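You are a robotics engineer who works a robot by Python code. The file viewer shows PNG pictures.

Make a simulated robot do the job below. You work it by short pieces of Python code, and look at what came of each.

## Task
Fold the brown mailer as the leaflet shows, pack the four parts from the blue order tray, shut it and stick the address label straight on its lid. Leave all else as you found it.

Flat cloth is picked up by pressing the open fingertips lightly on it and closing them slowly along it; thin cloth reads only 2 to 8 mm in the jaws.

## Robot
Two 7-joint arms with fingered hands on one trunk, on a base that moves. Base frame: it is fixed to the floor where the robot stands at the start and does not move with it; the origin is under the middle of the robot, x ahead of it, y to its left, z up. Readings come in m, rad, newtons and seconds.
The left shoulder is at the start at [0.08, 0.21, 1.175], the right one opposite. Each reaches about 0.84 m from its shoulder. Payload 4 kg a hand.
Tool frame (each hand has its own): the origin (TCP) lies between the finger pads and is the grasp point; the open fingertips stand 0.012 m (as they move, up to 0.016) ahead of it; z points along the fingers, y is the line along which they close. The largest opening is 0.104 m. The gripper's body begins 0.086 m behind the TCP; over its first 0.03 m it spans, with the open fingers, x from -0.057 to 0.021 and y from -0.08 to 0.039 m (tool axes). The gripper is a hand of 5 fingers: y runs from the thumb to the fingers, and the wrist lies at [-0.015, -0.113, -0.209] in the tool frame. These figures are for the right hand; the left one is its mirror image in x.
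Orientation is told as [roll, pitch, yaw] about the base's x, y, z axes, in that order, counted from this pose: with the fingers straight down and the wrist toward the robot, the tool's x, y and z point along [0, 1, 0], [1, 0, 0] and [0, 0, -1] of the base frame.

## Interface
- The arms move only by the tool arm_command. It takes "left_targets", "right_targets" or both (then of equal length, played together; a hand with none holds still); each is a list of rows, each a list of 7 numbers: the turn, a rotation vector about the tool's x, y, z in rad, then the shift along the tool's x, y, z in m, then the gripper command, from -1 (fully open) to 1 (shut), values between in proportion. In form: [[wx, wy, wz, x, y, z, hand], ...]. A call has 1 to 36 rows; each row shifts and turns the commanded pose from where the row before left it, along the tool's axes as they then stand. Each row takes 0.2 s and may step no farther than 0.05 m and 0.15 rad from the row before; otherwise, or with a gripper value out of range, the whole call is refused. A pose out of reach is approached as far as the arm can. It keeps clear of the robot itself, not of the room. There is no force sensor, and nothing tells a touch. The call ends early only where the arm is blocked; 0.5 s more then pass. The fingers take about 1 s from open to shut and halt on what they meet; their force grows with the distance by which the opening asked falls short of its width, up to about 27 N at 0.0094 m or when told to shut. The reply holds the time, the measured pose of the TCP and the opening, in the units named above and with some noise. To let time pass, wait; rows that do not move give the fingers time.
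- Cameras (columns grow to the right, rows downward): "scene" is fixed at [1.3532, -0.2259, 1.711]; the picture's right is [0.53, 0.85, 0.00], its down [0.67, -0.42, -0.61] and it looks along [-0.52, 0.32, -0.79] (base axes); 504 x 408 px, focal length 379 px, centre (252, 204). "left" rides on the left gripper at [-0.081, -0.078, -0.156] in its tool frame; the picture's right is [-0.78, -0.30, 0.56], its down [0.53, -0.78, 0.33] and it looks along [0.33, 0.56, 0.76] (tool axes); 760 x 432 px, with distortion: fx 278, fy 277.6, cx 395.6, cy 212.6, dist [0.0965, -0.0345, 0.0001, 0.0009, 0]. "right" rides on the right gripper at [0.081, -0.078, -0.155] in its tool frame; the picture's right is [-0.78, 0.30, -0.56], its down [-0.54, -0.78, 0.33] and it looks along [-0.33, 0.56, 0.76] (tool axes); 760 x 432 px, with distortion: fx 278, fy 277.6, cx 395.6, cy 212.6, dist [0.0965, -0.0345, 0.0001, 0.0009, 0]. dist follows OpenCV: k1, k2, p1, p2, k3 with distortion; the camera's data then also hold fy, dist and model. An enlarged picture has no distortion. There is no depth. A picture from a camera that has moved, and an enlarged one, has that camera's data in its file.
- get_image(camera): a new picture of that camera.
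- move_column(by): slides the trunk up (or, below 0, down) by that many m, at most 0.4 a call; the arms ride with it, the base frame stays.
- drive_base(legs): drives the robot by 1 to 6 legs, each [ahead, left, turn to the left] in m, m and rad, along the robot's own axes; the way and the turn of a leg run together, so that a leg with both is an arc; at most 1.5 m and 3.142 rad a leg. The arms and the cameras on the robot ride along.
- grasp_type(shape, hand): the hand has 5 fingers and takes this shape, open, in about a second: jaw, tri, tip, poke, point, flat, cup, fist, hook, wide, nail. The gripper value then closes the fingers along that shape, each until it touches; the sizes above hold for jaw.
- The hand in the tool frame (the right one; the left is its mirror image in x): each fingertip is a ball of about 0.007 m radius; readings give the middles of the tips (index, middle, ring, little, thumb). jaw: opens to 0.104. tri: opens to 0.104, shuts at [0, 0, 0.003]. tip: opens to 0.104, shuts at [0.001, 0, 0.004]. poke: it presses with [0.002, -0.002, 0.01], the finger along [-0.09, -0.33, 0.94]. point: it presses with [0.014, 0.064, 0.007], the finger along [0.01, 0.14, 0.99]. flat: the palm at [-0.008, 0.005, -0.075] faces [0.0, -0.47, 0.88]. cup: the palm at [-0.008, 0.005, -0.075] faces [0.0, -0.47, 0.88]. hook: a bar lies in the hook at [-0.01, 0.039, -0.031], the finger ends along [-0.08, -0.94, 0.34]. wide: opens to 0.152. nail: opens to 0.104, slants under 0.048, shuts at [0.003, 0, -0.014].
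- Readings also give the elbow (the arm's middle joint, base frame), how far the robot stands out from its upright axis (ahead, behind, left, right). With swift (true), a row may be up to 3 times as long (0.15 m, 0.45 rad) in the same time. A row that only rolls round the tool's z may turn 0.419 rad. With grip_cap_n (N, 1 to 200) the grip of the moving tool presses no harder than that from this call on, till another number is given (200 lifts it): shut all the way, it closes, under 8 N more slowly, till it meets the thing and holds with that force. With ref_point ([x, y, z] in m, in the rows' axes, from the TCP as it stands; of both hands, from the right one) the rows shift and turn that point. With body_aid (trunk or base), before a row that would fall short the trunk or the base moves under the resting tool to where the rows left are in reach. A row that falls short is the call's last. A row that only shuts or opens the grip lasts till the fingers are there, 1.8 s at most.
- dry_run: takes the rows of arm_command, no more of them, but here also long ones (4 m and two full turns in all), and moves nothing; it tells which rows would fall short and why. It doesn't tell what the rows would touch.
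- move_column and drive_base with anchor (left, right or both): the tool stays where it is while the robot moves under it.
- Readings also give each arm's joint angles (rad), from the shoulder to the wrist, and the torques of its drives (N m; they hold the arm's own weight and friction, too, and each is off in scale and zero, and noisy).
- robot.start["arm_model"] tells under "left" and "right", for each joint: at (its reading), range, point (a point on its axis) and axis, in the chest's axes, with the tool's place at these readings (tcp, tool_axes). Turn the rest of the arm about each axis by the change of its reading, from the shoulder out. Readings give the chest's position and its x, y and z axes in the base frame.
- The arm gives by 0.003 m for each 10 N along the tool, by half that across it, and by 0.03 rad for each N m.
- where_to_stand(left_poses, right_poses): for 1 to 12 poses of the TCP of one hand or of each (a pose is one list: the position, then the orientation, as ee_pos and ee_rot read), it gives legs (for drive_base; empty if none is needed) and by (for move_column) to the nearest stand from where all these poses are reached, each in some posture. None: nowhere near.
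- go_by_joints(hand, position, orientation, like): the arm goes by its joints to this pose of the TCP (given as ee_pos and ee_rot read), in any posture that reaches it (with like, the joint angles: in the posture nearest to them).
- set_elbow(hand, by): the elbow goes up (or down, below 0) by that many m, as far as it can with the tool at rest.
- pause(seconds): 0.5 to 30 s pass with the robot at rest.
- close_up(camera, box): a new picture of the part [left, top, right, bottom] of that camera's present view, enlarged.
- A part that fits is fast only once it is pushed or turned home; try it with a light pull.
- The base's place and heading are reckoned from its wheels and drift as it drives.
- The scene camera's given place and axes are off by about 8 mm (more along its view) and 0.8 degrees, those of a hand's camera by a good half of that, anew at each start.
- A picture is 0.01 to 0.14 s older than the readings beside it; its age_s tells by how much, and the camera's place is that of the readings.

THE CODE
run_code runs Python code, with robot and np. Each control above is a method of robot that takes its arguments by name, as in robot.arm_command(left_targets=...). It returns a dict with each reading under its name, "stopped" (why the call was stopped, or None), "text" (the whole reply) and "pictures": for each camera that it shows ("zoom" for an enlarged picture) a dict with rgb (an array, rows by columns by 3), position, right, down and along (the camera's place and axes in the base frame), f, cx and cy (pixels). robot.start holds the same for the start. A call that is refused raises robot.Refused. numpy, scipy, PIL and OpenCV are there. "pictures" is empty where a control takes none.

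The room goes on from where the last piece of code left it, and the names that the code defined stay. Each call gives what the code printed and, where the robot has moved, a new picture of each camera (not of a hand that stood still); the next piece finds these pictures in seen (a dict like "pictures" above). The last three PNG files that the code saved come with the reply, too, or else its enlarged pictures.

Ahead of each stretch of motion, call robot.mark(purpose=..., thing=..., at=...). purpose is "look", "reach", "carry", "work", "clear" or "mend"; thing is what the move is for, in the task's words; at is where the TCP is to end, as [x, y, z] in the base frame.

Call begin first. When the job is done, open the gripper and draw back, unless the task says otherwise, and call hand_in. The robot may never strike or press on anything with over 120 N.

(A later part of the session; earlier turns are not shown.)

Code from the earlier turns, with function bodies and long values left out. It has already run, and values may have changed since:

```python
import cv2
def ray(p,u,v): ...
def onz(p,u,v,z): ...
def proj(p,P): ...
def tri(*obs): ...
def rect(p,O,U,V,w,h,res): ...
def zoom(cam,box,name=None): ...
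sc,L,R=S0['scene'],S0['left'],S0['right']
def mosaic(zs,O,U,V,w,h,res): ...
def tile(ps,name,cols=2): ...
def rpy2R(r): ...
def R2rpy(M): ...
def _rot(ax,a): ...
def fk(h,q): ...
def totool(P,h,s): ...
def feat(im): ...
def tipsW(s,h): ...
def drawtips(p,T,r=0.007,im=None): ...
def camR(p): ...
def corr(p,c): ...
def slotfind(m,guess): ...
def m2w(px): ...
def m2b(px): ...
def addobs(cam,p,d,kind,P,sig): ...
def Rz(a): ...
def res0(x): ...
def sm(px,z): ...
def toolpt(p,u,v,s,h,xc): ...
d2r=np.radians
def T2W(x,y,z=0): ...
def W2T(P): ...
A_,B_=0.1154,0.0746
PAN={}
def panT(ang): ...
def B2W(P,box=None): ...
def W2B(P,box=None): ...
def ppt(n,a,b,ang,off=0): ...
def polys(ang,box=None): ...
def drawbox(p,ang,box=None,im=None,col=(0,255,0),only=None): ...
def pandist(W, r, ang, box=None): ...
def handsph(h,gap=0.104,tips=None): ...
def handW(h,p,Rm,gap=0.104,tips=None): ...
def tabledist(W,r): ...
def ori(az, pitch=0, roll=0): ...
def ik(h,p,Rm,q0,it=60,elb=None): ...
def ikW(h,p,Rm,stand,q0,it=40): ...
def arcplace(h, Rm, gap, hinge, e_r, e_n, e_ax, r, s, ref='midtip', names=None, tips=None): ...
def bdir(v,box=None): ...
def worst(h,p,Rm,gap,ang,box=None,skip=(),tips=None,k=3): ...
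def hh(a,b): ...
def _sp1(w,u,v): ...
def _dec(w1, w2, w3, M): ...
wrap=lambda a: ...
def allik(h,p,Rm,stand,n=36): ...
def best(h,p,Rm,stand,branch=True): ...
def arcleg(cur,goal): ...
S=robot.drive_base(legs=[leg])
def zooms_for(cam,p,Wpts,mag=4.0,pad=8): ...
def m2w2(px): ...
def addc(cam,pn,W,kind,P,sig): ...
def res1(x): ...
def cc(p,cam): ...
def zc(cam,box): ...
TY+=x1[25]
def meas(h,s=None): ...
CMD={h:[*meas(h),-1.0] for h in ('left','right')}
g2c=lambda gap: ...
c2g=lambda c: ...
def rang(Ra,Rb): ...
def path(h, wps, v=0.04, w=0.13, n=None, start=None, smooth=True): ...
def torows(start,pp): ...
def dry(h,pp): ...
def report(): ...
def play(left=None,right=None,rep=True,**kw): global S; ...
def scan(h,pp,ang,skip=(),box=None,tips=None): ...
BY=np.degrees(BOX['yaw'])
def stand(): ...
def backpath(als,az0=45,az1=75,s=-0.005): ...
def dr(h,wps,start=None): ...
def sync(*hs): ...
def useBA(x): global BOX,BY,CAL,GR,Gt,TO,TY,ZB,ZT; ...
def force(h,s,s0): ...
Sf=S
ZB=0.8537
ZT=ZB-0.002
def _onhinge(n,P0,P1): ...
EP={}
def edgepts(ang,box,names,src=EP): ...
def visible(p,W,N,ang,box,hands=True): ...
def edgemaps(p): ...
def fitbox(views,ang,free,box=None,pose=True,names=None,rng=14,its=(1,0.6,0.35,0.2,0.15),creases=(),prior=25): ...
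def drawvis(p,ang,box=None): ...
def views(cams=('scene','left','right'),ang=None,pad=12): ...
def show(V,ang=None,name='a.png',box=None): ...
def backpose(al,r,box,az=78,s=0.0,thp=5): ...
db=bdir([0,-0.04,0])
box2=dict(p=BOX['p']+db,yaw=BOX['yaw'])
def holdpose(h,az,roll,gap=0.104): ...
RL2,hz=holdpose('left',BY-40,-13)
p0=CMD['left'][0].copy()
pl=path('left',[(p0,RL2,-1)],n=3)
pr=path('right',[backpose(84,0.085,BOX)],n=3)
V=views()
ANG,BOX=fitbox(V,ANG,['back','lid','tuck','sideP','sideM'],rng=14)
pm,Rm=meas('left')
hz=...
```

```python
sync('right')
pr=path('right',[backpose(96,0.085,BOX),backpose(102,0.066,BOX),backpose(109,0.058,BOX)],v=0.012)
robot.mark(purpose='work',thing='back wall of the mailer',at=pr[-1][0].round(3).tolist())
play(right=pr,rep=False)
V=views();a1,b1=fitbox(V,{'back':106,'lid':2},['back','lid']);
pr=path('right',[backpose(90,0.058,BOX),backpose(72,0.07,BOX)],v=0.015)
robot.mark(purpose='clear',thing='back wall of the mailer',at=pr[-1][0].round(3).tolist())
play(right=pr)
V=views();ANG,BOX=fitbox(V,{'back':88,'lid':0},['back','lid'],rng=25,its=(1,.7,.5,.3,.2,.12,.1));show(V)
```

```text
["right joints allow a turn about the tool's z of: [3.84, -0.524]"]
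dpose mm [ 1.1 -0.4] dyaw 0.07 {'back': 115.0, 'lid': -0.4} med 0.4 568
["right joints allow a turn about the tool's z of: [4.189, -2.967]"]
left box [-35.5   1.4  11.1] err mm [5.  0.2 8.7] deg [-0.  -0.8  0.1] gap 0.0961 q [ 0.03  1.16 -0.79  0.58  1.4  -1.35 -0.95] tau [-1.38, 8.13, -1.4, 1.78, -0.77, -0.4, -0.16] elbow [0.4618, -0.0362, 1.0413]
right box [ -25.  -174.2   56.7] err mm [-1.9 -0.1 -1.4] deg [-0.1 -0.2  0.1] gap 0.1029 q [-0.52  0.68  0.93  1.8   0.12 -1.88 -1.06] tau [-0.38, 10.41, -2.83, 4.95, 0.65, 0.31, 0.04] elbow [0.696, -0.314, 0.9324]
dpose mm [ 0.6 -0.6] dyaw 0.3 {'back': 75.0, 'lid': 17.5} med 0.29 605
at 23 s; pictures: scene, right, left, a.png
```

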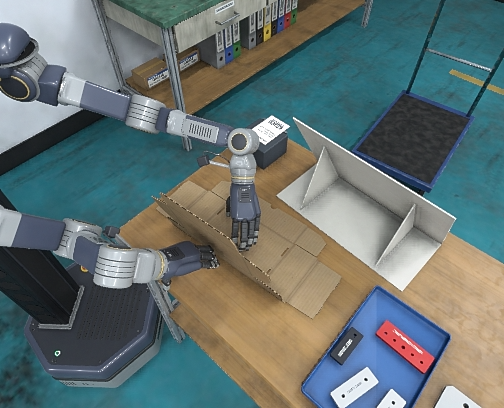

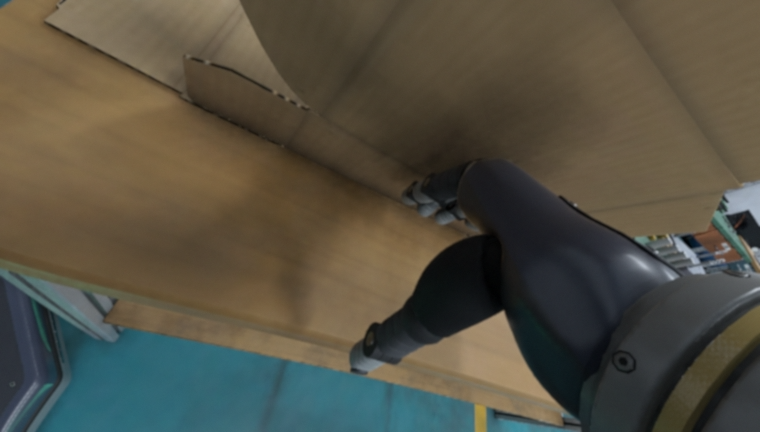

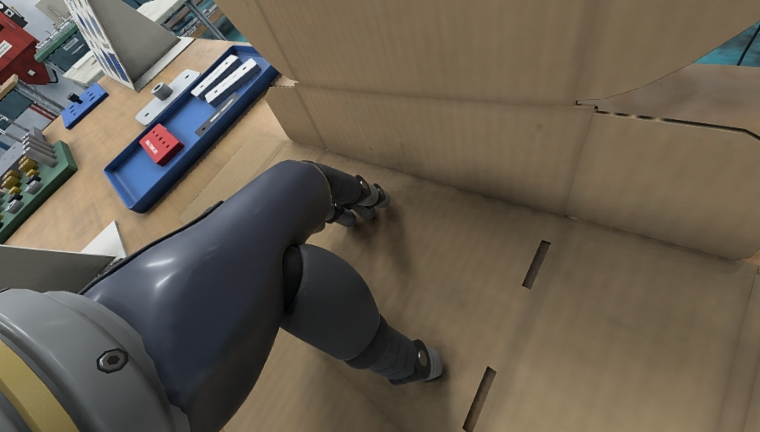

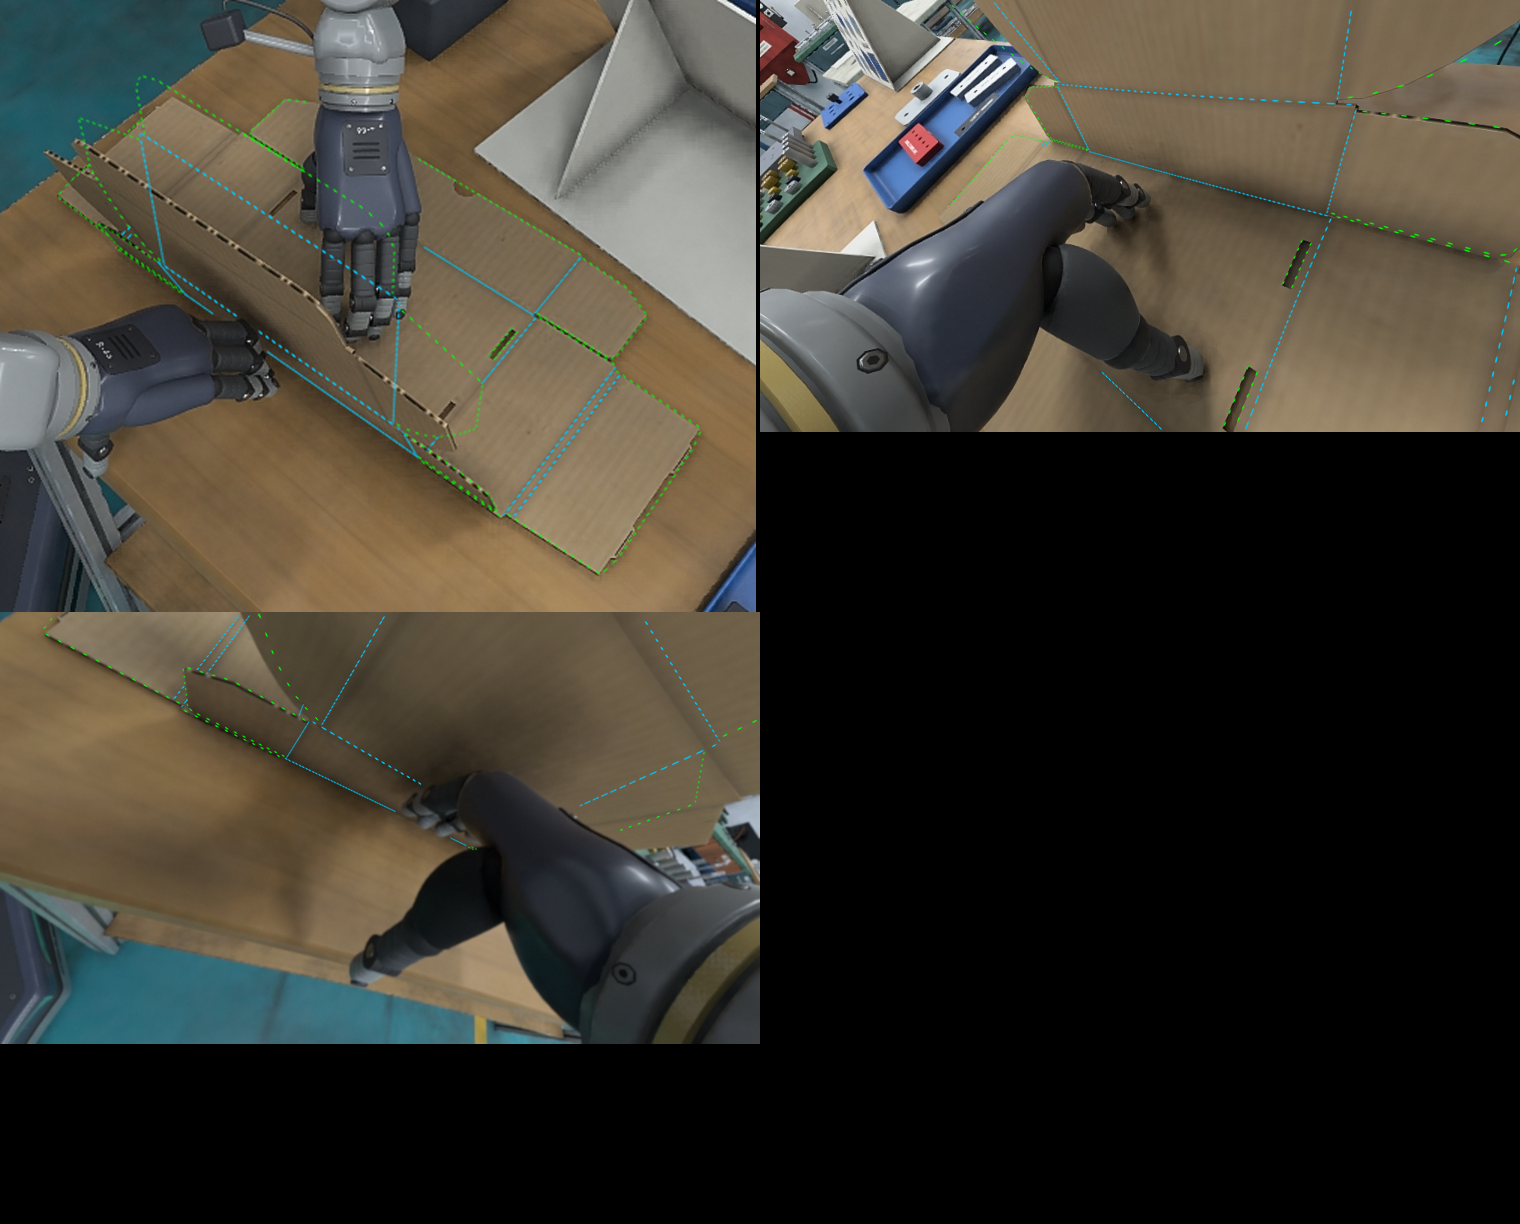

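```python
V=views();ANG,BOX=fitbox(V,{'back':75,'lid':0},['back','lid'],rng=6);print(S['left_fingertips'])
pr=path('right',[backpose(56,0.072,BOX,thp=22)],v=0.012);scan('right',pr,{'back':40})
robot.mark(purpose='clear',thing='back wall of the mailer',at=pr[-1][0].round(3).tolist())
play(right=pr)
V=views()
for a in (60,70): ANG,BOX=fitbox(V,{'back':a,'lid':0},['back','lid'],rng=20,its=(1,.7,.5,.3,.2,.12,.1))
show(V)
```

```text
dpose mm [0.2 0.2] dyaw -0.03 {'back': 73.9, 'lid': 2.6} med 0.17 631
[[-0.0057, 0.0585, 0.0026], [0.0102, 0.0593, 0.0041], [0.028, 0.0603, -0.0002], [0.044, 0.0571, -0.0189], [-0.0013, -0.0574, 0.0006]]
right 3 [((-31.9, 'tuck', 'flange'), 0), ((-29.0, 'tuck', 'flange'), 1), ((-16.5, 'lid', 'palm'), 2)]
["right joints allow a turn about the tool's z of: [4.712, -2.967]"]
left box [-37.4   1.4  12.1] err mm [ 4.  -0.4  9.7] deg [ 0.1 -0.7  0.1] gap 0.096 q [ 0.03  1.16 -0.79  0.58  1.4  -1.35 -0.96] tau [-1.42, 8.33, -1.81, 0.7, -1.04, -0.22, -0.09] elbow [0.4655, -0.0375, 1.0411]
right box [ -21.7 -186.8   28. ] err mm [ 0.7 -0.3 -0.5] deg [ 0.  -0.5 -0. ] gap 0.1043 q [-0.6   0.49  1.23  1.81  0.55 -1.71 -1.23] tau [-0.52, 8.21, -2.76, 5.44, 0.95, 0.3, 0.02] elbow [0.6774, -0.3551, 0.9076]
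dpose mm [-0.2  0.1] dyaw -0.18 {'back': 76.1, 'lid': -20.0} med 0.23 634
dpose mm [0.  0.1] dyaw 0.01 {'back': 75.8, 'lid': -9.7} med 0.31 652
at 29 s; pictures: scene, right, a.png
```

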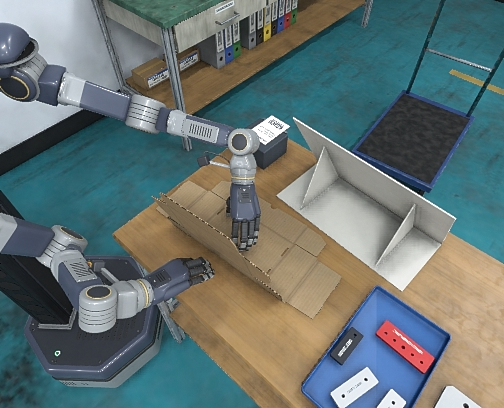

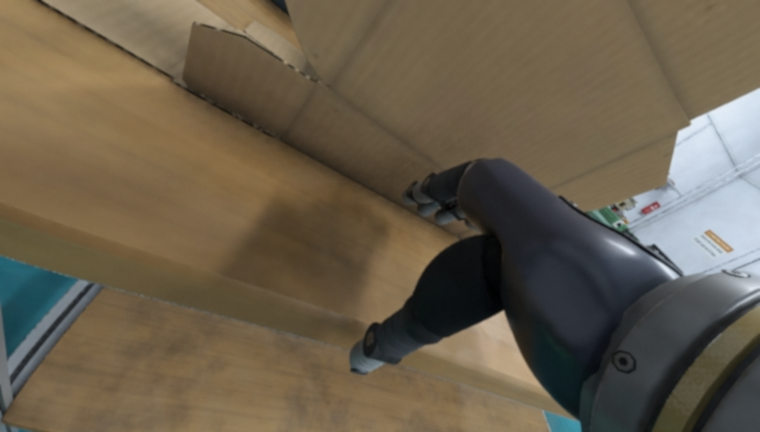

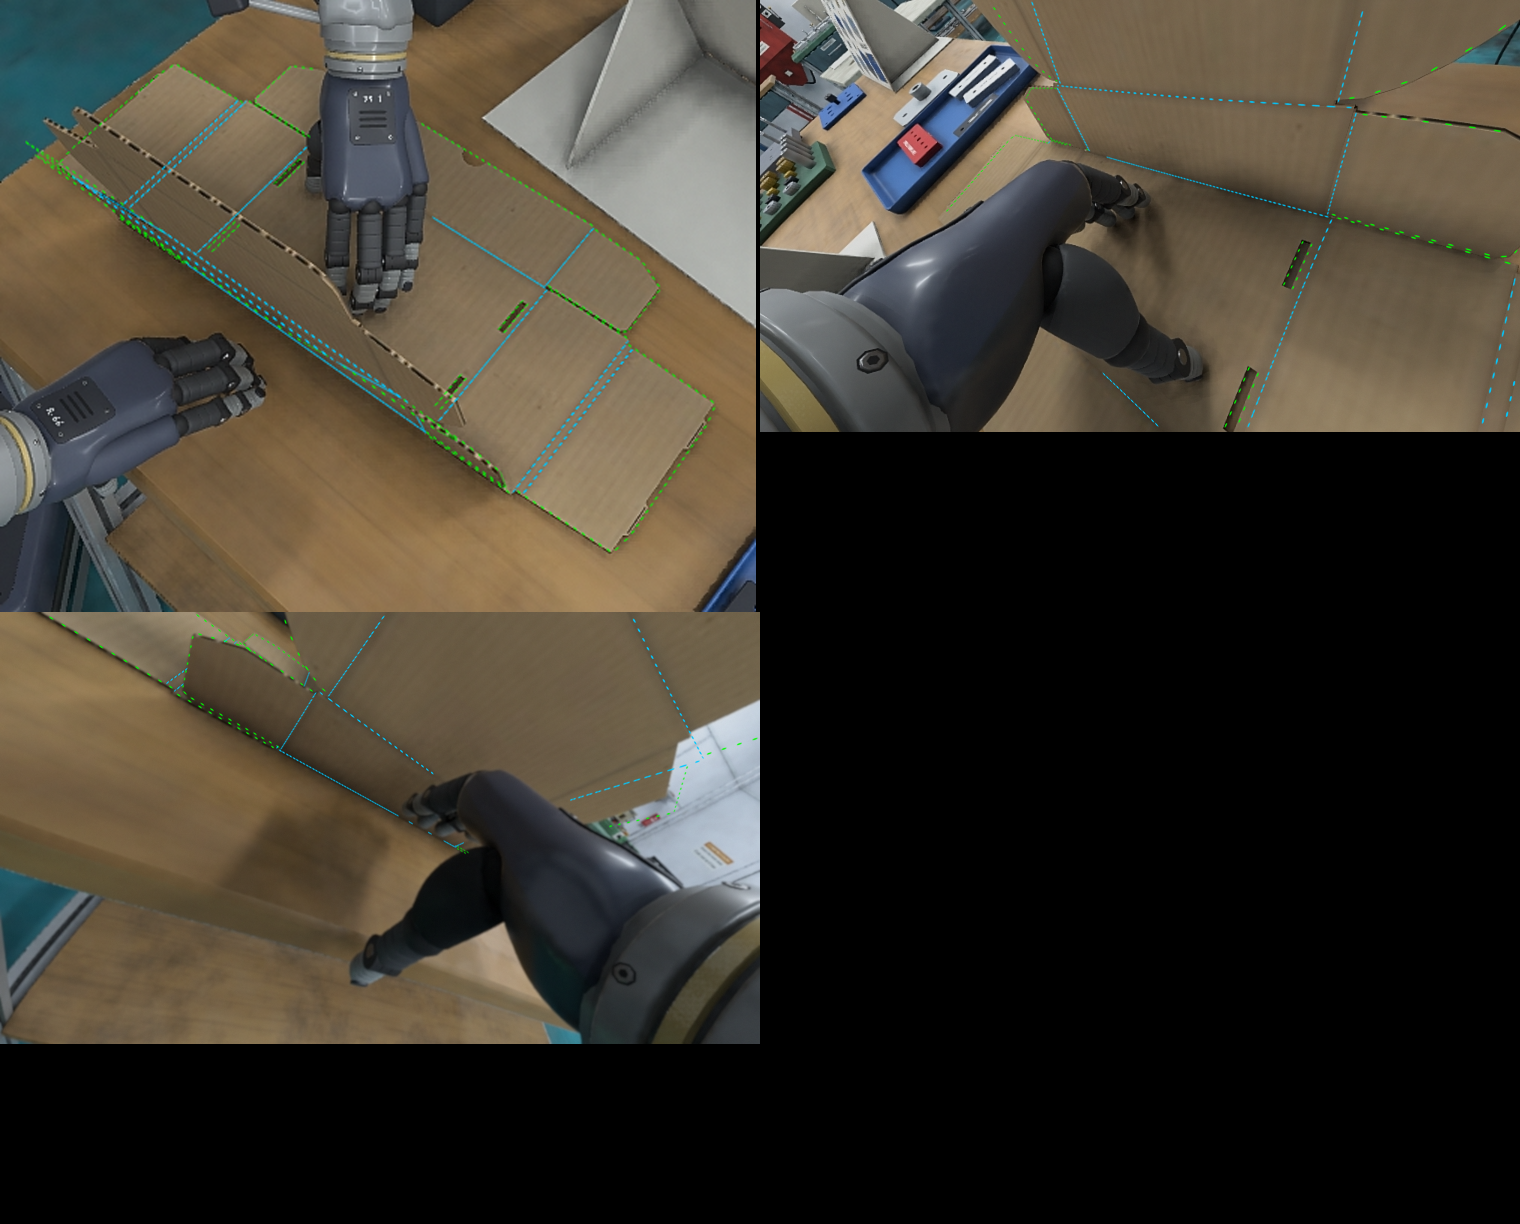

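```python
ANG={'back':75,'lid':1};ANG,BOX=fitbox(V,ANG,['back','lid'],rng=6);BY=np.degrees(BOX['yaw'])
def backpose(al,r,box,az=78,s=0.0,thp=5,off=0.0045):
    a=d2r(al);Rm=ori(np.degrees(box['yaw'])+az,thp);en=bdir([0,np.sin(a),np.cos(a)],box)
    return (arcplace('right',Rm,0.104,B2W([0,-B_,0],box),bdir([0,-np.cos(a),np.sin(a)],box),en,bdir([1,0,0],box),r,s)-off*en,Rm,-1)
for a0,b0,az,rl in ((-0.185,0.045,-5,0),(-0.19,0.05,0,0),(-0.18,0.05,0,-8),(-0.17,0.07,-20,0),(-0.16,0.085,-25,0)):
    R3,hz=holdpose('left',BY+az,rl);p3=B2W([a0,b0,0.001+hz]);W,r,N=handW('left',p3,R3)
    print(a0,b0,az,[worst('left',p3,R3,0.104,{'back':al,'lid':2},skip=('base','front','table','sideM','earFM','rimM','inM'),k=1) for al in (120,133)],W2B(W[N=='thtip']),W2B(W[N=='midtip']),best('left',p3,R3,stand())[:2],W2T(W[N=='wrist']))
for al in (75,90,110,131):
    q=backpose(al,0.058,BOX,az=80,s=-0.05,thp=np.interp(al,[75,131],[14,0]));print(al,W2B(q[0]),worst('right',*q[:2],0.104,{'back':al}),best('right',*q[:2],stand())[:2])
```

```text
dpose mm [ 0.2 -0. ] dyaw 0.06 {'back': 75.3, 'lid': 0.7} med 0.16 667
-0.185 0.045 -5 [[(28.6, 'dustM', 'palm')], [(-4.5, 'dustM', 'palm')]] [[-0.2437  0.0501  0.0081]] [[-0.1252  0.0508  0.008 ]] (np.float64(0.359), np.float64(1.0)) [[-0.0266  0.2657  1.0716]]
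-0.19 0.05 0 [[(34.4, 'dustM', 'palm')], [(0.5, 'dustM', 'palm')]] [[-0.249   0.05    0.0081]] [[-0.131  0.061  0.008]] (np.float64(0.351), np.float64(0.98)) [[-0.033   0.2602  1.0716]]
-0.18 0.05 0 [[(43.0, 'dustM', 'palm')], [(7.0, 'dustM', 'palm')]] [[-0.2389  0.0494  0.008 ]] [[-0.1209  0.0606  0.008 ]] (np.float64(0.374), np.float64(0.98)) [[-0.028   0.2892  1.0665]]
-0.17 0.07 -20 [[(45.5, 'dustM', 'palm')], [(8.4, 'dustM', 'palm')]] [[-0.2254  0.0902  0.0081]] [[-0.1108  0.0601  0.008 ]] (np.float64(0.409), np.float64(0.96)) [[-0.0053  0.321   1.0716]]
-0.16 0.085 -25 [[(57.0, 'dustM', 'palm')], [(18.9, 'dustM', 'palm')]] [[-0.2134  0.1099  0.0081]] [[-0.1018  0.07    0.008 ]] (np.float64(0.435), np.float64(0.96)) [[0.008  0.3459 1.0716]]
75 [-0.0709 -0.163   0.0408] [(4.5, 'lid', 'mid'), (5.4, 'back', 'mid'), (18.4, 'table', 'thtip')] (np.float64(0.307), np.float64(0.75))
90 [-0.071  -0.1459  0.0514] [(4.5, 'back', 'idxtip'), (4.8, 'lid', 'mid'), (31.1, 'dustM', 'idx')] (np.float64(0.316), np.float64(0.82))
110 [-0.0711 -0.1252  0.0582] [(4.5, 'back', 'idxtip'), (8.5, 'lid', 'mid'), (33.0, 'dustM', 'idx')] (np.float64(0.335), np.float64(0.95))
131 [-0.0711 -0.1036  0.0572] [(4.5, 'back', 'idxtip'), (8.2, 'lid', 'idxtip'), (34.0, 'dustM', 'idx')] (np.float64(0.361), np.float64(0.93))
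at 29 s; pictures: none, as the robot has not moved
```

```python
R3,hz=holdpose('left',BY+0,-11);p3=B2W([-0.168,0.06,0.001+hz])
print([worst('left',p3,R3,0.104,{'back':al,'lid':2},skip=('base','front','table','sideM','earFM','rimM','inM'),k=1) for al in (120,133)])
up=lambda z:np.array([0,0,z])
pc=CMD['left'][0].copy();pc[2]=ZB+0.028
pl=path('left',[(pc+bdir([-0.008,0.005,0]),CMD['left'][1],-1,0.02),(p3+up(0.016),R3,-1),(p3-up(0.009),R3,-1,0.009)])
sync('right')
pr=path('right',[backpose(68,0.06,BOX,az=80,s=-0.075,thp=16)],n=len(pl))
print(dr('left',pl),dr('right',pr));scan('right',pr,ANG)
robot.mark(purpose='mend',thing='back wall of the mailer (it sprang back; hold anew)',at=p3.round(3).tolist())
play(left=pl,right=pr)
pr=path('right',[backpose(al,0.057,BOX,az=80,s=-0.075,thp=np.interp(al,[75,131],[14,0])) for al in (80,95,110,122,131)],v=0.014)
robot.mark(purpose='work',thing='back wall of the mailer',at=pr[-1][0].round(3).tolist())
play(right=pr)
V=views(ang={'back':130});ANG,BOX=fitbox(V,{'back':131,'lid':2},['back','lid'],rng=12);show(V)
```

```text
[[(54.7, 'dustM', 'palm')], [(14.7, 'dustM', 'palm')]]
every row is in reach every row is in reach
right 10 [((15.8, 'table', 'thtip'), 3), ((15.8, 'table', 'thtip'), 4), ((15.8, 'table', 'thtip'), 5)]
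["left joints allow a turn about the tool's z of: [2.094, -3.142]", "right joints allow a turn about the tool's z of: [4.538, -0.524]"]
left box [-167.3   61.2   10.6] err mm [0.7 1.2 7.4] deg [ 0.2 -0.6  0.1] gap 0.1033 q [ 0.67  0.69 -0.97  1.58  0.9  -1.29 -0.14] tau [-1.15, 6.36, -0.03, 0.66, -0.43, -0.22, -0.14] elbow [0.3038, -0.1023, 0.9364]
right box [ -98.  -171.9   33.9] err mm [-2.1  0.9 -1. ] deg [-0.  -0.1  0.2] gap 0.1043 q [-0.93  0.35  1.28  2.03  0.5  -1.69 -1.  ] tau [-0.38, 6.22, -2.14, 5.56, 0.81, 0.5, -0.07] elbow [0.6557, -0.4105, 0.8876]
["right joints allow a turn about the tool's z of: [3.84, -2.967]"]
left box [-167.1   60.8   11. ] err mm [0.9 0.8 7.8] deg [ 0.5 -0.8 -0. ] gap 0.0976 q [ 0.68  0.69 -0.97  1.58  0.9  -1.29 -0.14] tau [-1.17, 6.58, 0.0, 0.78, -0.59, -0.14, -0.06] elbow [0.3038, -0.1023, 0.9364]
right box [ -98.  -104.6   57.1] err mm [-2.  -0.3  0.6] deg [-0.5  0.5 -0.2] gap 0.1027 q [-0.81  0.7   0.89  1.8  -0.06 -1.82 -0.86] tau [-2.03, 10.49, -3.07, 4.82, 1.25, 0.88, -0.03] elbow [0.6456, -0.3186, 0.9361]
dpose mm [0.5 1.4] dyaw 0.35 {'back': 126.8, 'lid': 1.7} med 0.3 610
at 37 s; pictures: scene, right, left, a.png
```

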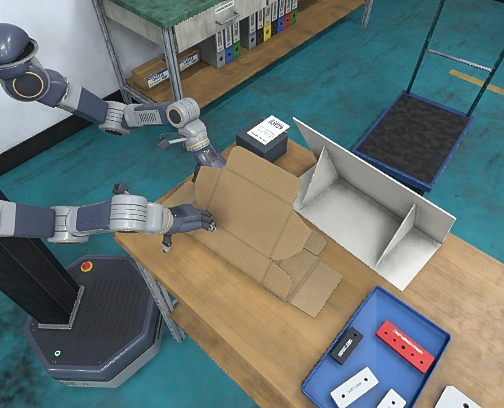

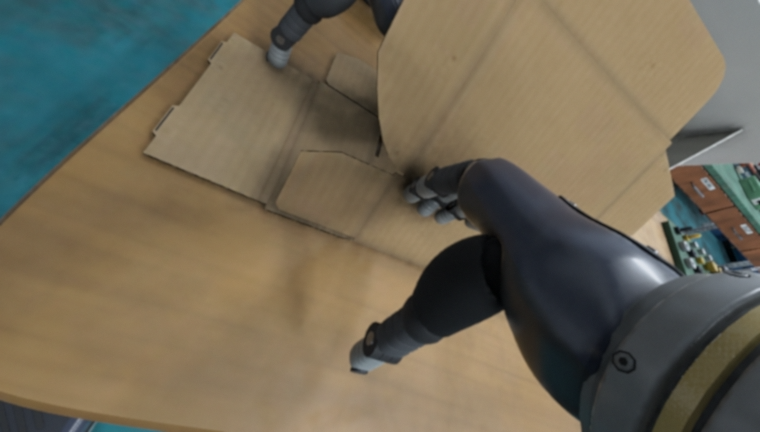

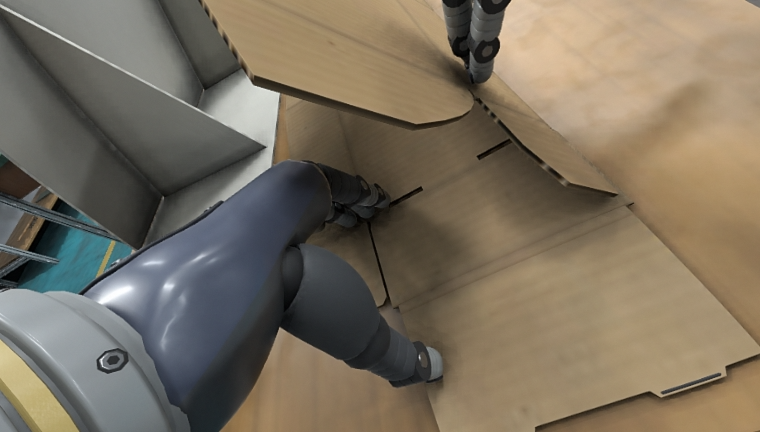

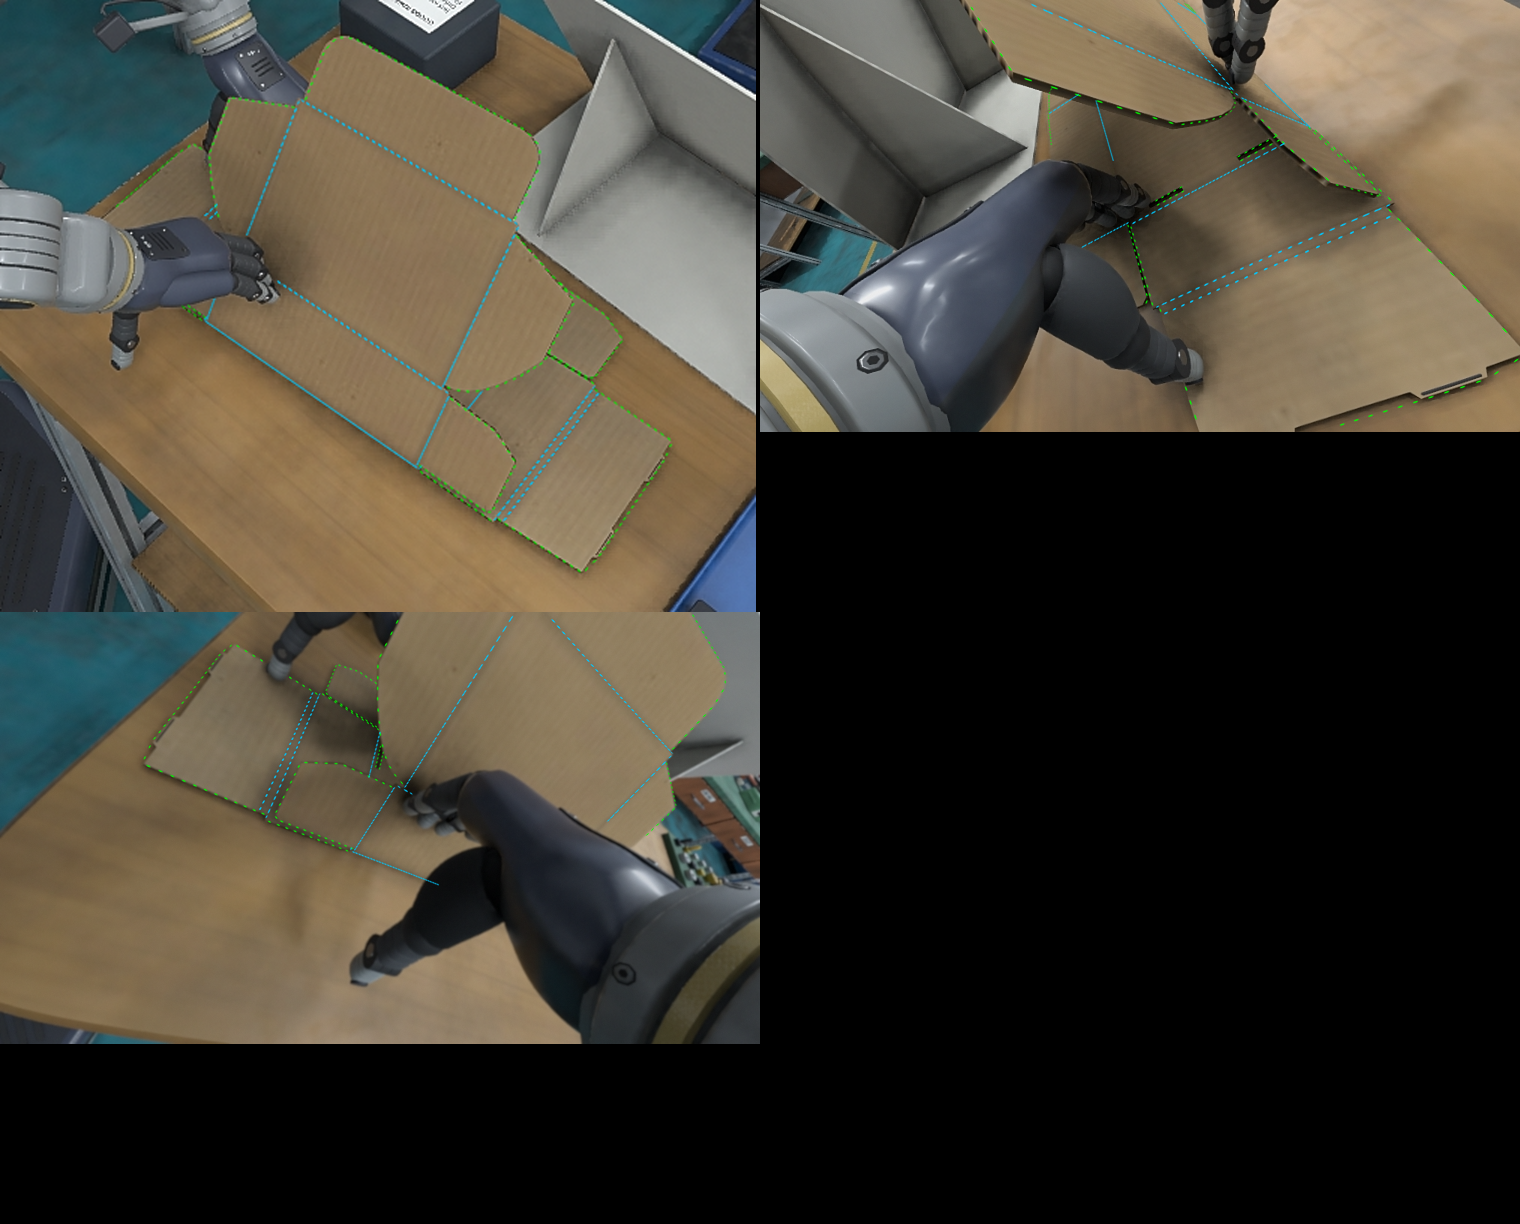

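```python
sync('right')
pr=path('right',[backpose(135,0.057,BOX,az=80,s=-0.075,thp=0)],v=0.005)
robot.mark(purpose='work',thing='back wall of the mailer',at=pr[-1][0].round(3).tolist())
play(right=pr,rep=False)
V=views(('scene','right'),ang={'back':130});fitbox(V,{'back':131,'lid':2},['back','lid'],rng=8)
pr=path('right',[backpose(110,0.06,BOX,az=80,s=-0.075,thp=3),backpose(85,0.065,BOX,az=78,s=-0.06,thp=6),(B2W([-0.02,-0.23,0.075]),ori(BY+62,6),-1,0.04)],v=0.02)
print(dr('right',pr))
robot.mark(purpose='clear',thing='back wall of the mailer',at=pr[-1][0].round(3).tolist())
play(right=pr)
V=views(ang={'back':88});ANG,BOX=fitbox(V,{'back':88,'lid':1},['back','lid','inM','inP'],rng=20,its=(1,.7,.5,.3,.2,.12,.1));show(V)
scc=cc(sc,'scene')
for n,uv in dict(lb1=(277,196),lb2=(402,291),d1=(264,170),d2=(287,153),d3=(238,152),t1=(377,288),t2=(303,388)).items(): print(n,W2T(onz(scc,*uv,ZT)))
```

```text
["right joints allow a turn about the tool's z of: [3.84, -0.524]"]
dpose mm [ 0.2 -0.1] dyaw 0.17 {'back': 129.7, 'lid': 2.5} med 0.26 434
every row is in reach
["right joints allow a turn about the tool's z of: [4.189, -3.316]"]
left box [-166.1   61.8   11.8] err mm [2.  2.2 8.6] deg [ 0.3 -0.4  0.3] gap 0.0946 q [ 0.67  0.69 -0.97  1.58  0.89 -1.3  -0.13] tau [-1.08, 6.03, -0.54, 1.06, -0.33, -0.29, -0.19] elbow [0.3072, -0.1007, 0.9357]
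right box [ -17.4 -229.5   73.9] err mm [ 2.6  0.5 -1.1] deg [ 0.4 -0.1  0.2] gap 0.1036 q [-0.54  0.66  1.05  1.97  0.05 -1.88 -0.97] tau [-1.08, 8.38, -3.17, 5.09, 0.63, 0.56, 0.02] elbow [0.6922, -0.315, 0.9343]
dpose mm [0.2 1.1] dyaw 0.28 {'back': 98.8, 'lid': -12.3, 'inM': -1.3, 'inP': 1.6} med 0.27 695
lb1 [0.2468 0.3967 0.8517]
lb2 [0.6624 0.3696 0.8517]
d1 [0.1511 0.4496 0.8517]
d2 [0.1576 0.5547 0.8517]
d3 [0.0376 0.4536 0.8517]
t1 [0.6131 0.3361 0.8517]
t2 [0.6147 0.0361 0.8517]
at 43 s; pictures: scene, right, a.png
```

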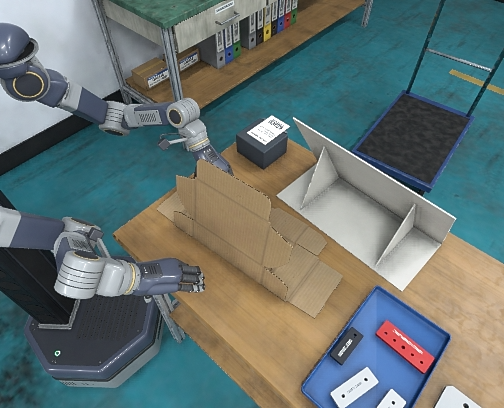

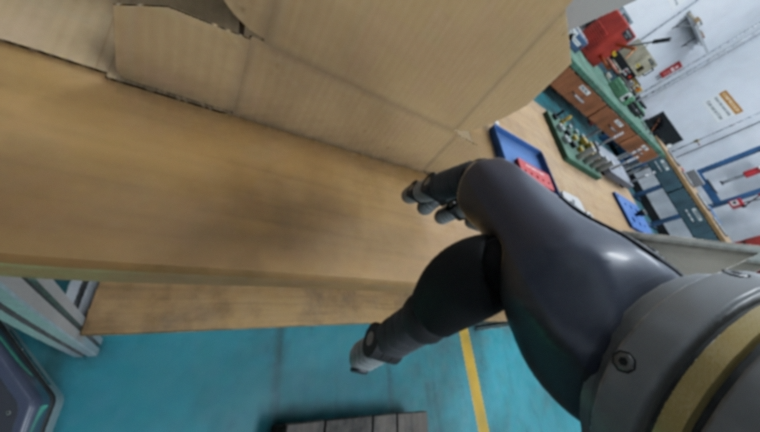

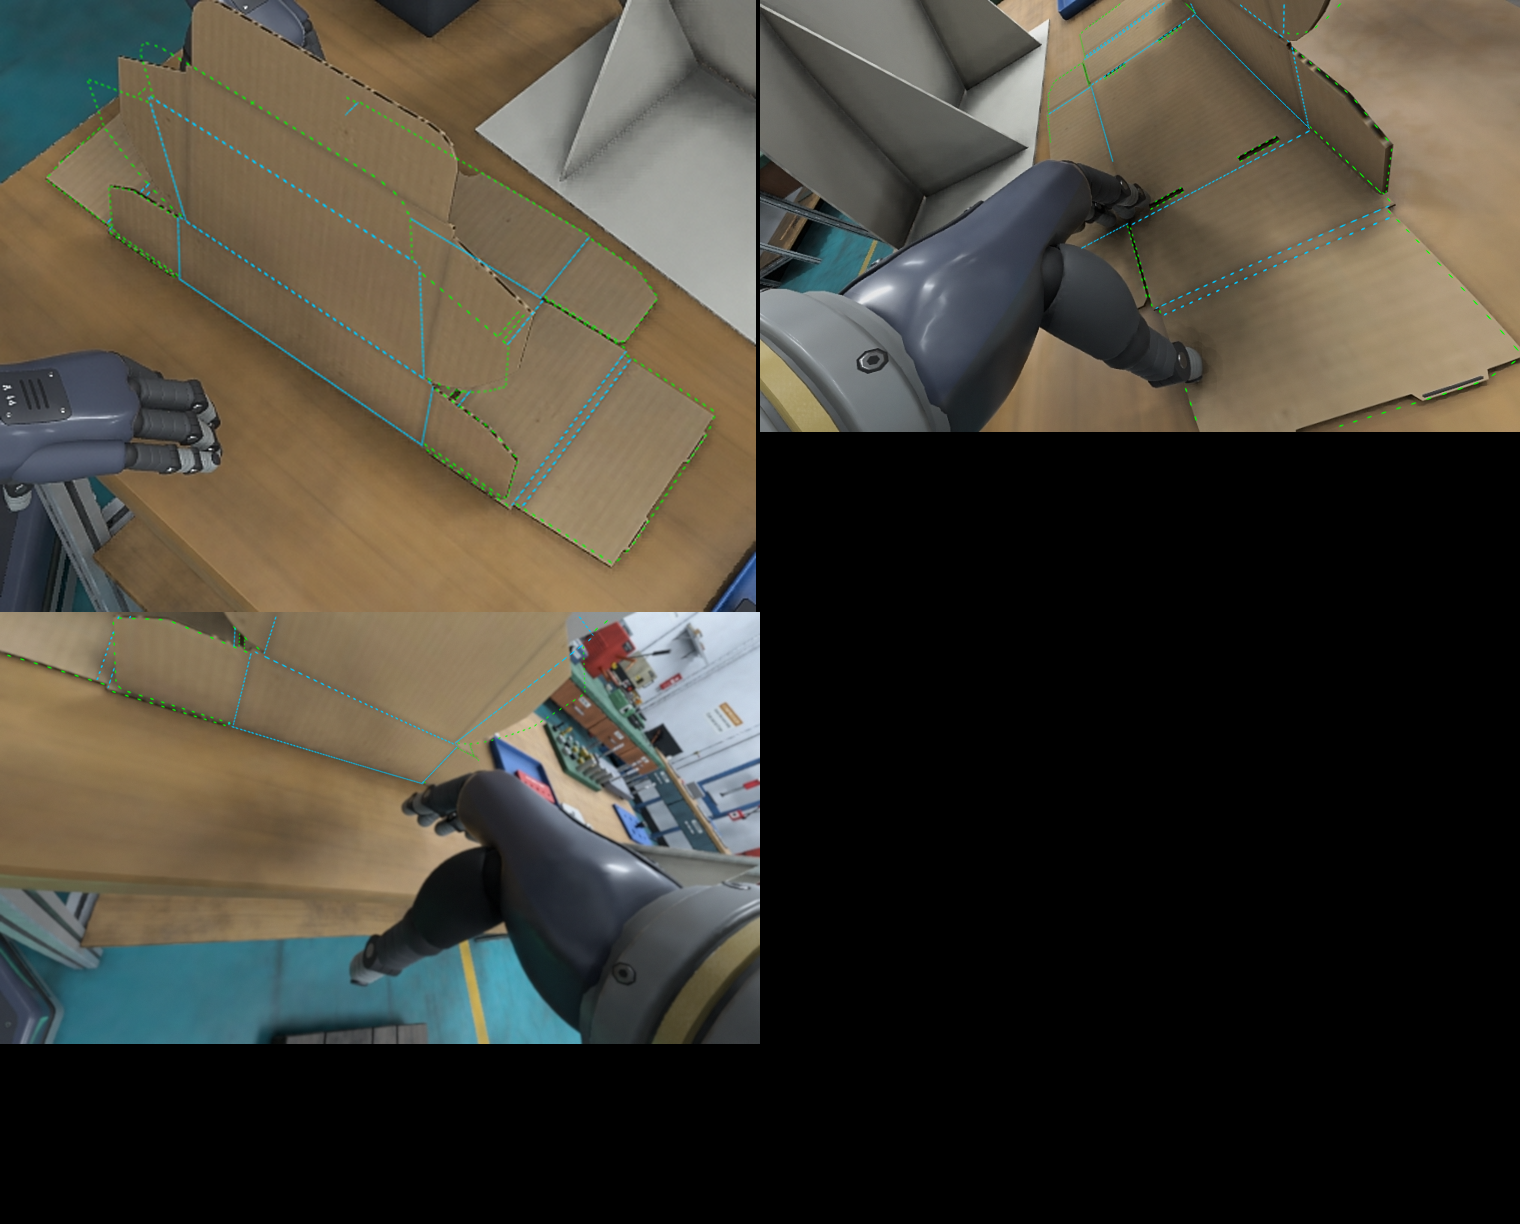

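```python
ANG,BOX=fitbox(V,{'back':98,'lid':1},['back','lid','tuck'],rng=8);BY=np.degrees(BOX['yaw']);print(W2T(BOX['p']),np.degrees(BOX['yaw']-TY))
OBST=[np.array([(0.247,0.397),(0.662,0.37),(0.675,0.57),(0.26,0.6)]),np.array([(0.0376,0.4536),(0.151,0.4496),(0.158,0.56),(0.04,0.565)]),np.array([(0.613,0.036),(0.8,0.036),(0.8,0.336),(0.613,0.336)])]
def obdist(box,ang):
    W,_,_=edgepts(ang,box,[n for n in PAN if len(EP[n])]);Q=W2T(W)[:,:2].astype(np.float32)
    return [round(-max(cv2.pointPolygonTest(o.astype(np.float32),tuple(map(float,q)),True) for q in Q)*1000) for o in OBST]
def mkbox(x,y,yw): p=T2W(x,y);p[2]=ZB-0.001;return dict(p=p,yaw=TY+d2r(yw))
c0=W2T(BOX['p']);y0=np.degrees(BOX['yaw']-TY)
KEY=[(c0[0],c0[1],y0),(0.235,0.185,y0+8),(0.18,0.145,32),(0.145,0.125,65),(0.135,0.127,100),(0.138,0.138,133)]
def pinchpose(box,back,r=0.238,a=-0.035):
    t=d2r(back);return B2W([a,-B_-r*np.cos(t),r*np.sin(t)],box),ori(np.degrees(box['yaw'])-90,back-90)
for k in KEY:
    b=mkbox(*k);print(np.round(k,3),obdist(b,{'back':92}),[best('left',*pinchpose(b,92),(*S['robot x, y, heading'],z))[:3] for z in (1.38,1.45)])
```

```text
dpose mm [ 0.1 -0.2] dyaw 0.0 {'back': 98.7, 'lid': 1.9, 'tuck': -3.1} med 0.19 664
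[0.2771 0.2201 0.8527] 4.834827443881756
[0.277 0.22  4.835] [13, 95, 67] [(np.float64(0.6), None), (np.float64(0.614), None)]
[ 0.235  0.185 12.835] [34, 132, 107] [(np.float64(0.541), np.float64(0.69), array([ 0.02,  1.41, -1.6 ,  0.77,  2.17, -1.29, -1.44])), (np.float64(0.556), np.float64(0.75), array([-0.03,  1.26, -1.54,  0.65,  2.06, -1.26, -1.55]))]
[ 0.18   0.145 32.   ] [47, 132, 176] [(np.float64(0.46), np.float64(0.89), array([ 0.21,  1.27, -1.48,  1.26,  1.73, -1.06, -0.8 ])), (np.float64(0.478), np.float64(1.0), array([ 0.19,  1.1 , -1.46,  1.17,  1.62, -1.01, -0.92]))]
[ 0.145  0.125 65.   ] [24, 73, 296] [(np.float64(0.404), np.float64(0.99), array([ 0.26,  1.17, -1.47,  1.53,  1.1 , -0.98,  0.11])), (np.float64(0.424), np.float64(1.08), array([ 0.26,  0.99, -1.48,  1.44,  0.97, -0.89,  0.02]))]
[  0.135   0.127 100.   ] [88, 52, 379] [(np.float64(0.398), np.float64(0.86), array([ 0.2 ,  1.31, -1.61,  1.56,  0.75, -1.1 ,  0.99])), (np.float64(0.418), np.float64(0.93), array([ 0.2 ,  1.1 , -1.63,  1.47,  0.57, -1.02,  0.96]))]
[  0.138   0.138 133.   ] [181, 84, 251] [(np.float64(0.423), np.float64(0.67), array([-1.13,  0.78,  0.78,  1.45, -0.77, -1.34,  0.29])), (np.float64(0.442), np.float64(0.75), array([-0.99,  0.59,  0.55,  1.36, -0.61, -1.25,  0.49]))]
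at 43 s; pictures: none, as the robot has not moved
```

```python
def pinchpose(box,back,r=0.238,a=-0.06,tilt=20):
    t=d2r(back);Rm=ori(np.degrees(box['yaw'])-90,back-90);Rm=Rm@_rot((0,1,0),d2r(tilt))
    return B2W([a,-B_-r*np.cos(t),r*np.sin(t)],box),Rm
for a,tl in ((-0.06,15),(-0.06,25),(-0.04,25)):
  for z in (1.33,1.40):
    print(a,tl,z,[best('left',*pinchpose(mkbox(*k),99 if i==0 else 93,a=a,tilt=tl),(*S['robot x, y, heading'],z))[:2] for i,k in enumerate(KEY)])
p,Rm=pinchpose(BOX,99.5,a=-0.06,tilt=20);print(W2B(p+Rm@[0.015,-0.113,-0.209]),worst('left',p,Rm,0.03,ANG,k=4));W,r,N=handW('left',p,Rm,0.002);print(W2B(W[[n.endswith('tip') for n in N]]))
```

```text
-0.06 15 1.33 [(np.float64(0.54), np.float64(0.64)), (np.float64(0.458), np.float64(0.8)), (np.float64(0.376), np.float64(0.91)), (np.float64(0.351), np.float64(0.82)), (np.float64(0.397), np.float64(0.6)), (np.float64(0.465), np.float64(0.62))]
-0.06 15 1.4 [(np.float64(0.552), np.float64(0.67)), (np.float64(0.469), np.float64(0.94)), (np.float64(0.39), np.float64(1.04)), (np.float64(0.365), np.float64(0.96)), (np.float64(0.41), np.float64(0.72)), (np.float64(0.476), np.float64(0.65))]
-0.06 25 1.33 [(np.float64(0.509), np.float64(0.78)), (np.float64(0.424), np.float64(0.93)), (np.float64(0.345), np.float64(1.01)), (np.float64(0.339), np.float64(0.79)), (np.float64(0.409), np.float64(0.58)), (np.float64(0.493), np.float64(0.62))]
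-0.06 25 1.4 [(np.float64(0.523), np.float64(0.81)), (np.float64(0.438), np.float64(1.01)), (np.float64(0.362), np.float64(1.07)), (np.float64(0.356), np.float64(0.87)), (np.float64(0.424), np.float64(0.67)), (np.float64(0.505), np.float64(0.64))]
-0.04 25 1.33 [(np.float64(0.527), np.float64(0.75)), (np.float64(0.444), np.float64(0.92)), (np.float64(0.364), np.float64(1.01)), (np.float64(0.346), np.float64(0.83)), (np.float64(0.403), np.float64(0.6)), (np.float64(0.478), np.float64(0.61))]
-0.04 25 1.4 [(np.float64(0.54), np.float64(0.78)), (np.float64(0.457), np.float64(1.0)), (np.float64(0.38), np.float64(1.1)), (np.float64(0.363), np.float64(0.91)), (np.float64(0.417), np.float64(0.68)), (np.float64(0.49), np.float64(0.64))]
[-0.1174  0.1094  0.4148] [(12.5, 'tuck', 'thtip'), (19.7, 'lid', 'thtip'), (44.7, 'dustM', 'idxtip'), (135.5, 'dustP', 'littip')]
[[-0.0644 -0.0441  0.2308]
 [-0.0483 -0.0432  0.2361]
 [-0.0337 -0.0426  0.2457]
 [-0.0237 -0.0389  0.2618]
 [-0.0591 -0.0278  0.2311]]
at 43 s; pictures: none, as the robot has not moved
```

```python
pg,Rg=pinchpose(BOX,99.5)
robot.mark(purpose='reach',thing='brown mailer (top flap, to turn the blank)',at=pg.round(3).tolist())
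S=robot.move_column(by=0.2);sync();report();print(S['chest position'])
V=views(('scene','left'));ANG,BOX=fitbox(V,ANG,['back','lid','tuck'],rng=8);show(V)
pg,Rg=pinchpose(BOX,ANG['back']+1)
gp=g2c(0.05)
pl=path('left',[(B2W([-0.135,0.03,0.30]),ori(BY-45,5,-3),-0.6),(pg-Rg[:,2]*0.075,Rg,gp),(pg,Rg,gp,0.025)])
pr=path('right',[(T2W(0.32,-0.19,1.04),ori(np.degrees(TY)+55,15),-1)],n=len(pl))
scan('left',pl,ANG);scan('right',pr,ANG);print(dr('left',pl),dr('right',pr))
```

```text
left box [-167.    60.1  204. ] err mm [0. 0. 0.] deg [0. 0. 0.] gap 0.1001 q [ 0.68  0.7  -0.99  1.57  0.9  -1.29 -0.13] tau [-0.72, 9.77, 2.94, 5.55, 0.49, 1.02, 0.0] elbow [0.3041, -0.102, 1.138]
right box [ -17.6 -227.4  270.9] err mm [0. 0. 0.] deg [0. 0. 0.] gap 0.1036 q [-0.54  0.67  1.06  1.98  0.05 -1.88 -0.98] tau [-0.34, 9.23, -2.96, 5.03, 0.64, 0.38, 0.0] elbow [0.6885, -0.3168, 1.1356]
[0.4903, -0.4516, 1.3742]
dpose mm [1.3 0. ] dyaw -0.1 {'back': 100.3, 'lid': -0.8, 'tuck': 0.9} med 0.25 635
left 16 [((17.4, 'tuck', 'littip'), 15), ((19.3, 'tuck', 'midtip'), 14), ((21.4, 'tuck', 'idxtip'), 13)]
right 16 [((146.4, 'tuck', 'idxtip'), 0), ((157.2, 'tuck', 'idxtip'), 1), ((168.1, 'tuck', 'idxtip'), 2)]
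every row is in reach every row is in reach
at 46 s; pictures: scene, right, left, a.png
```

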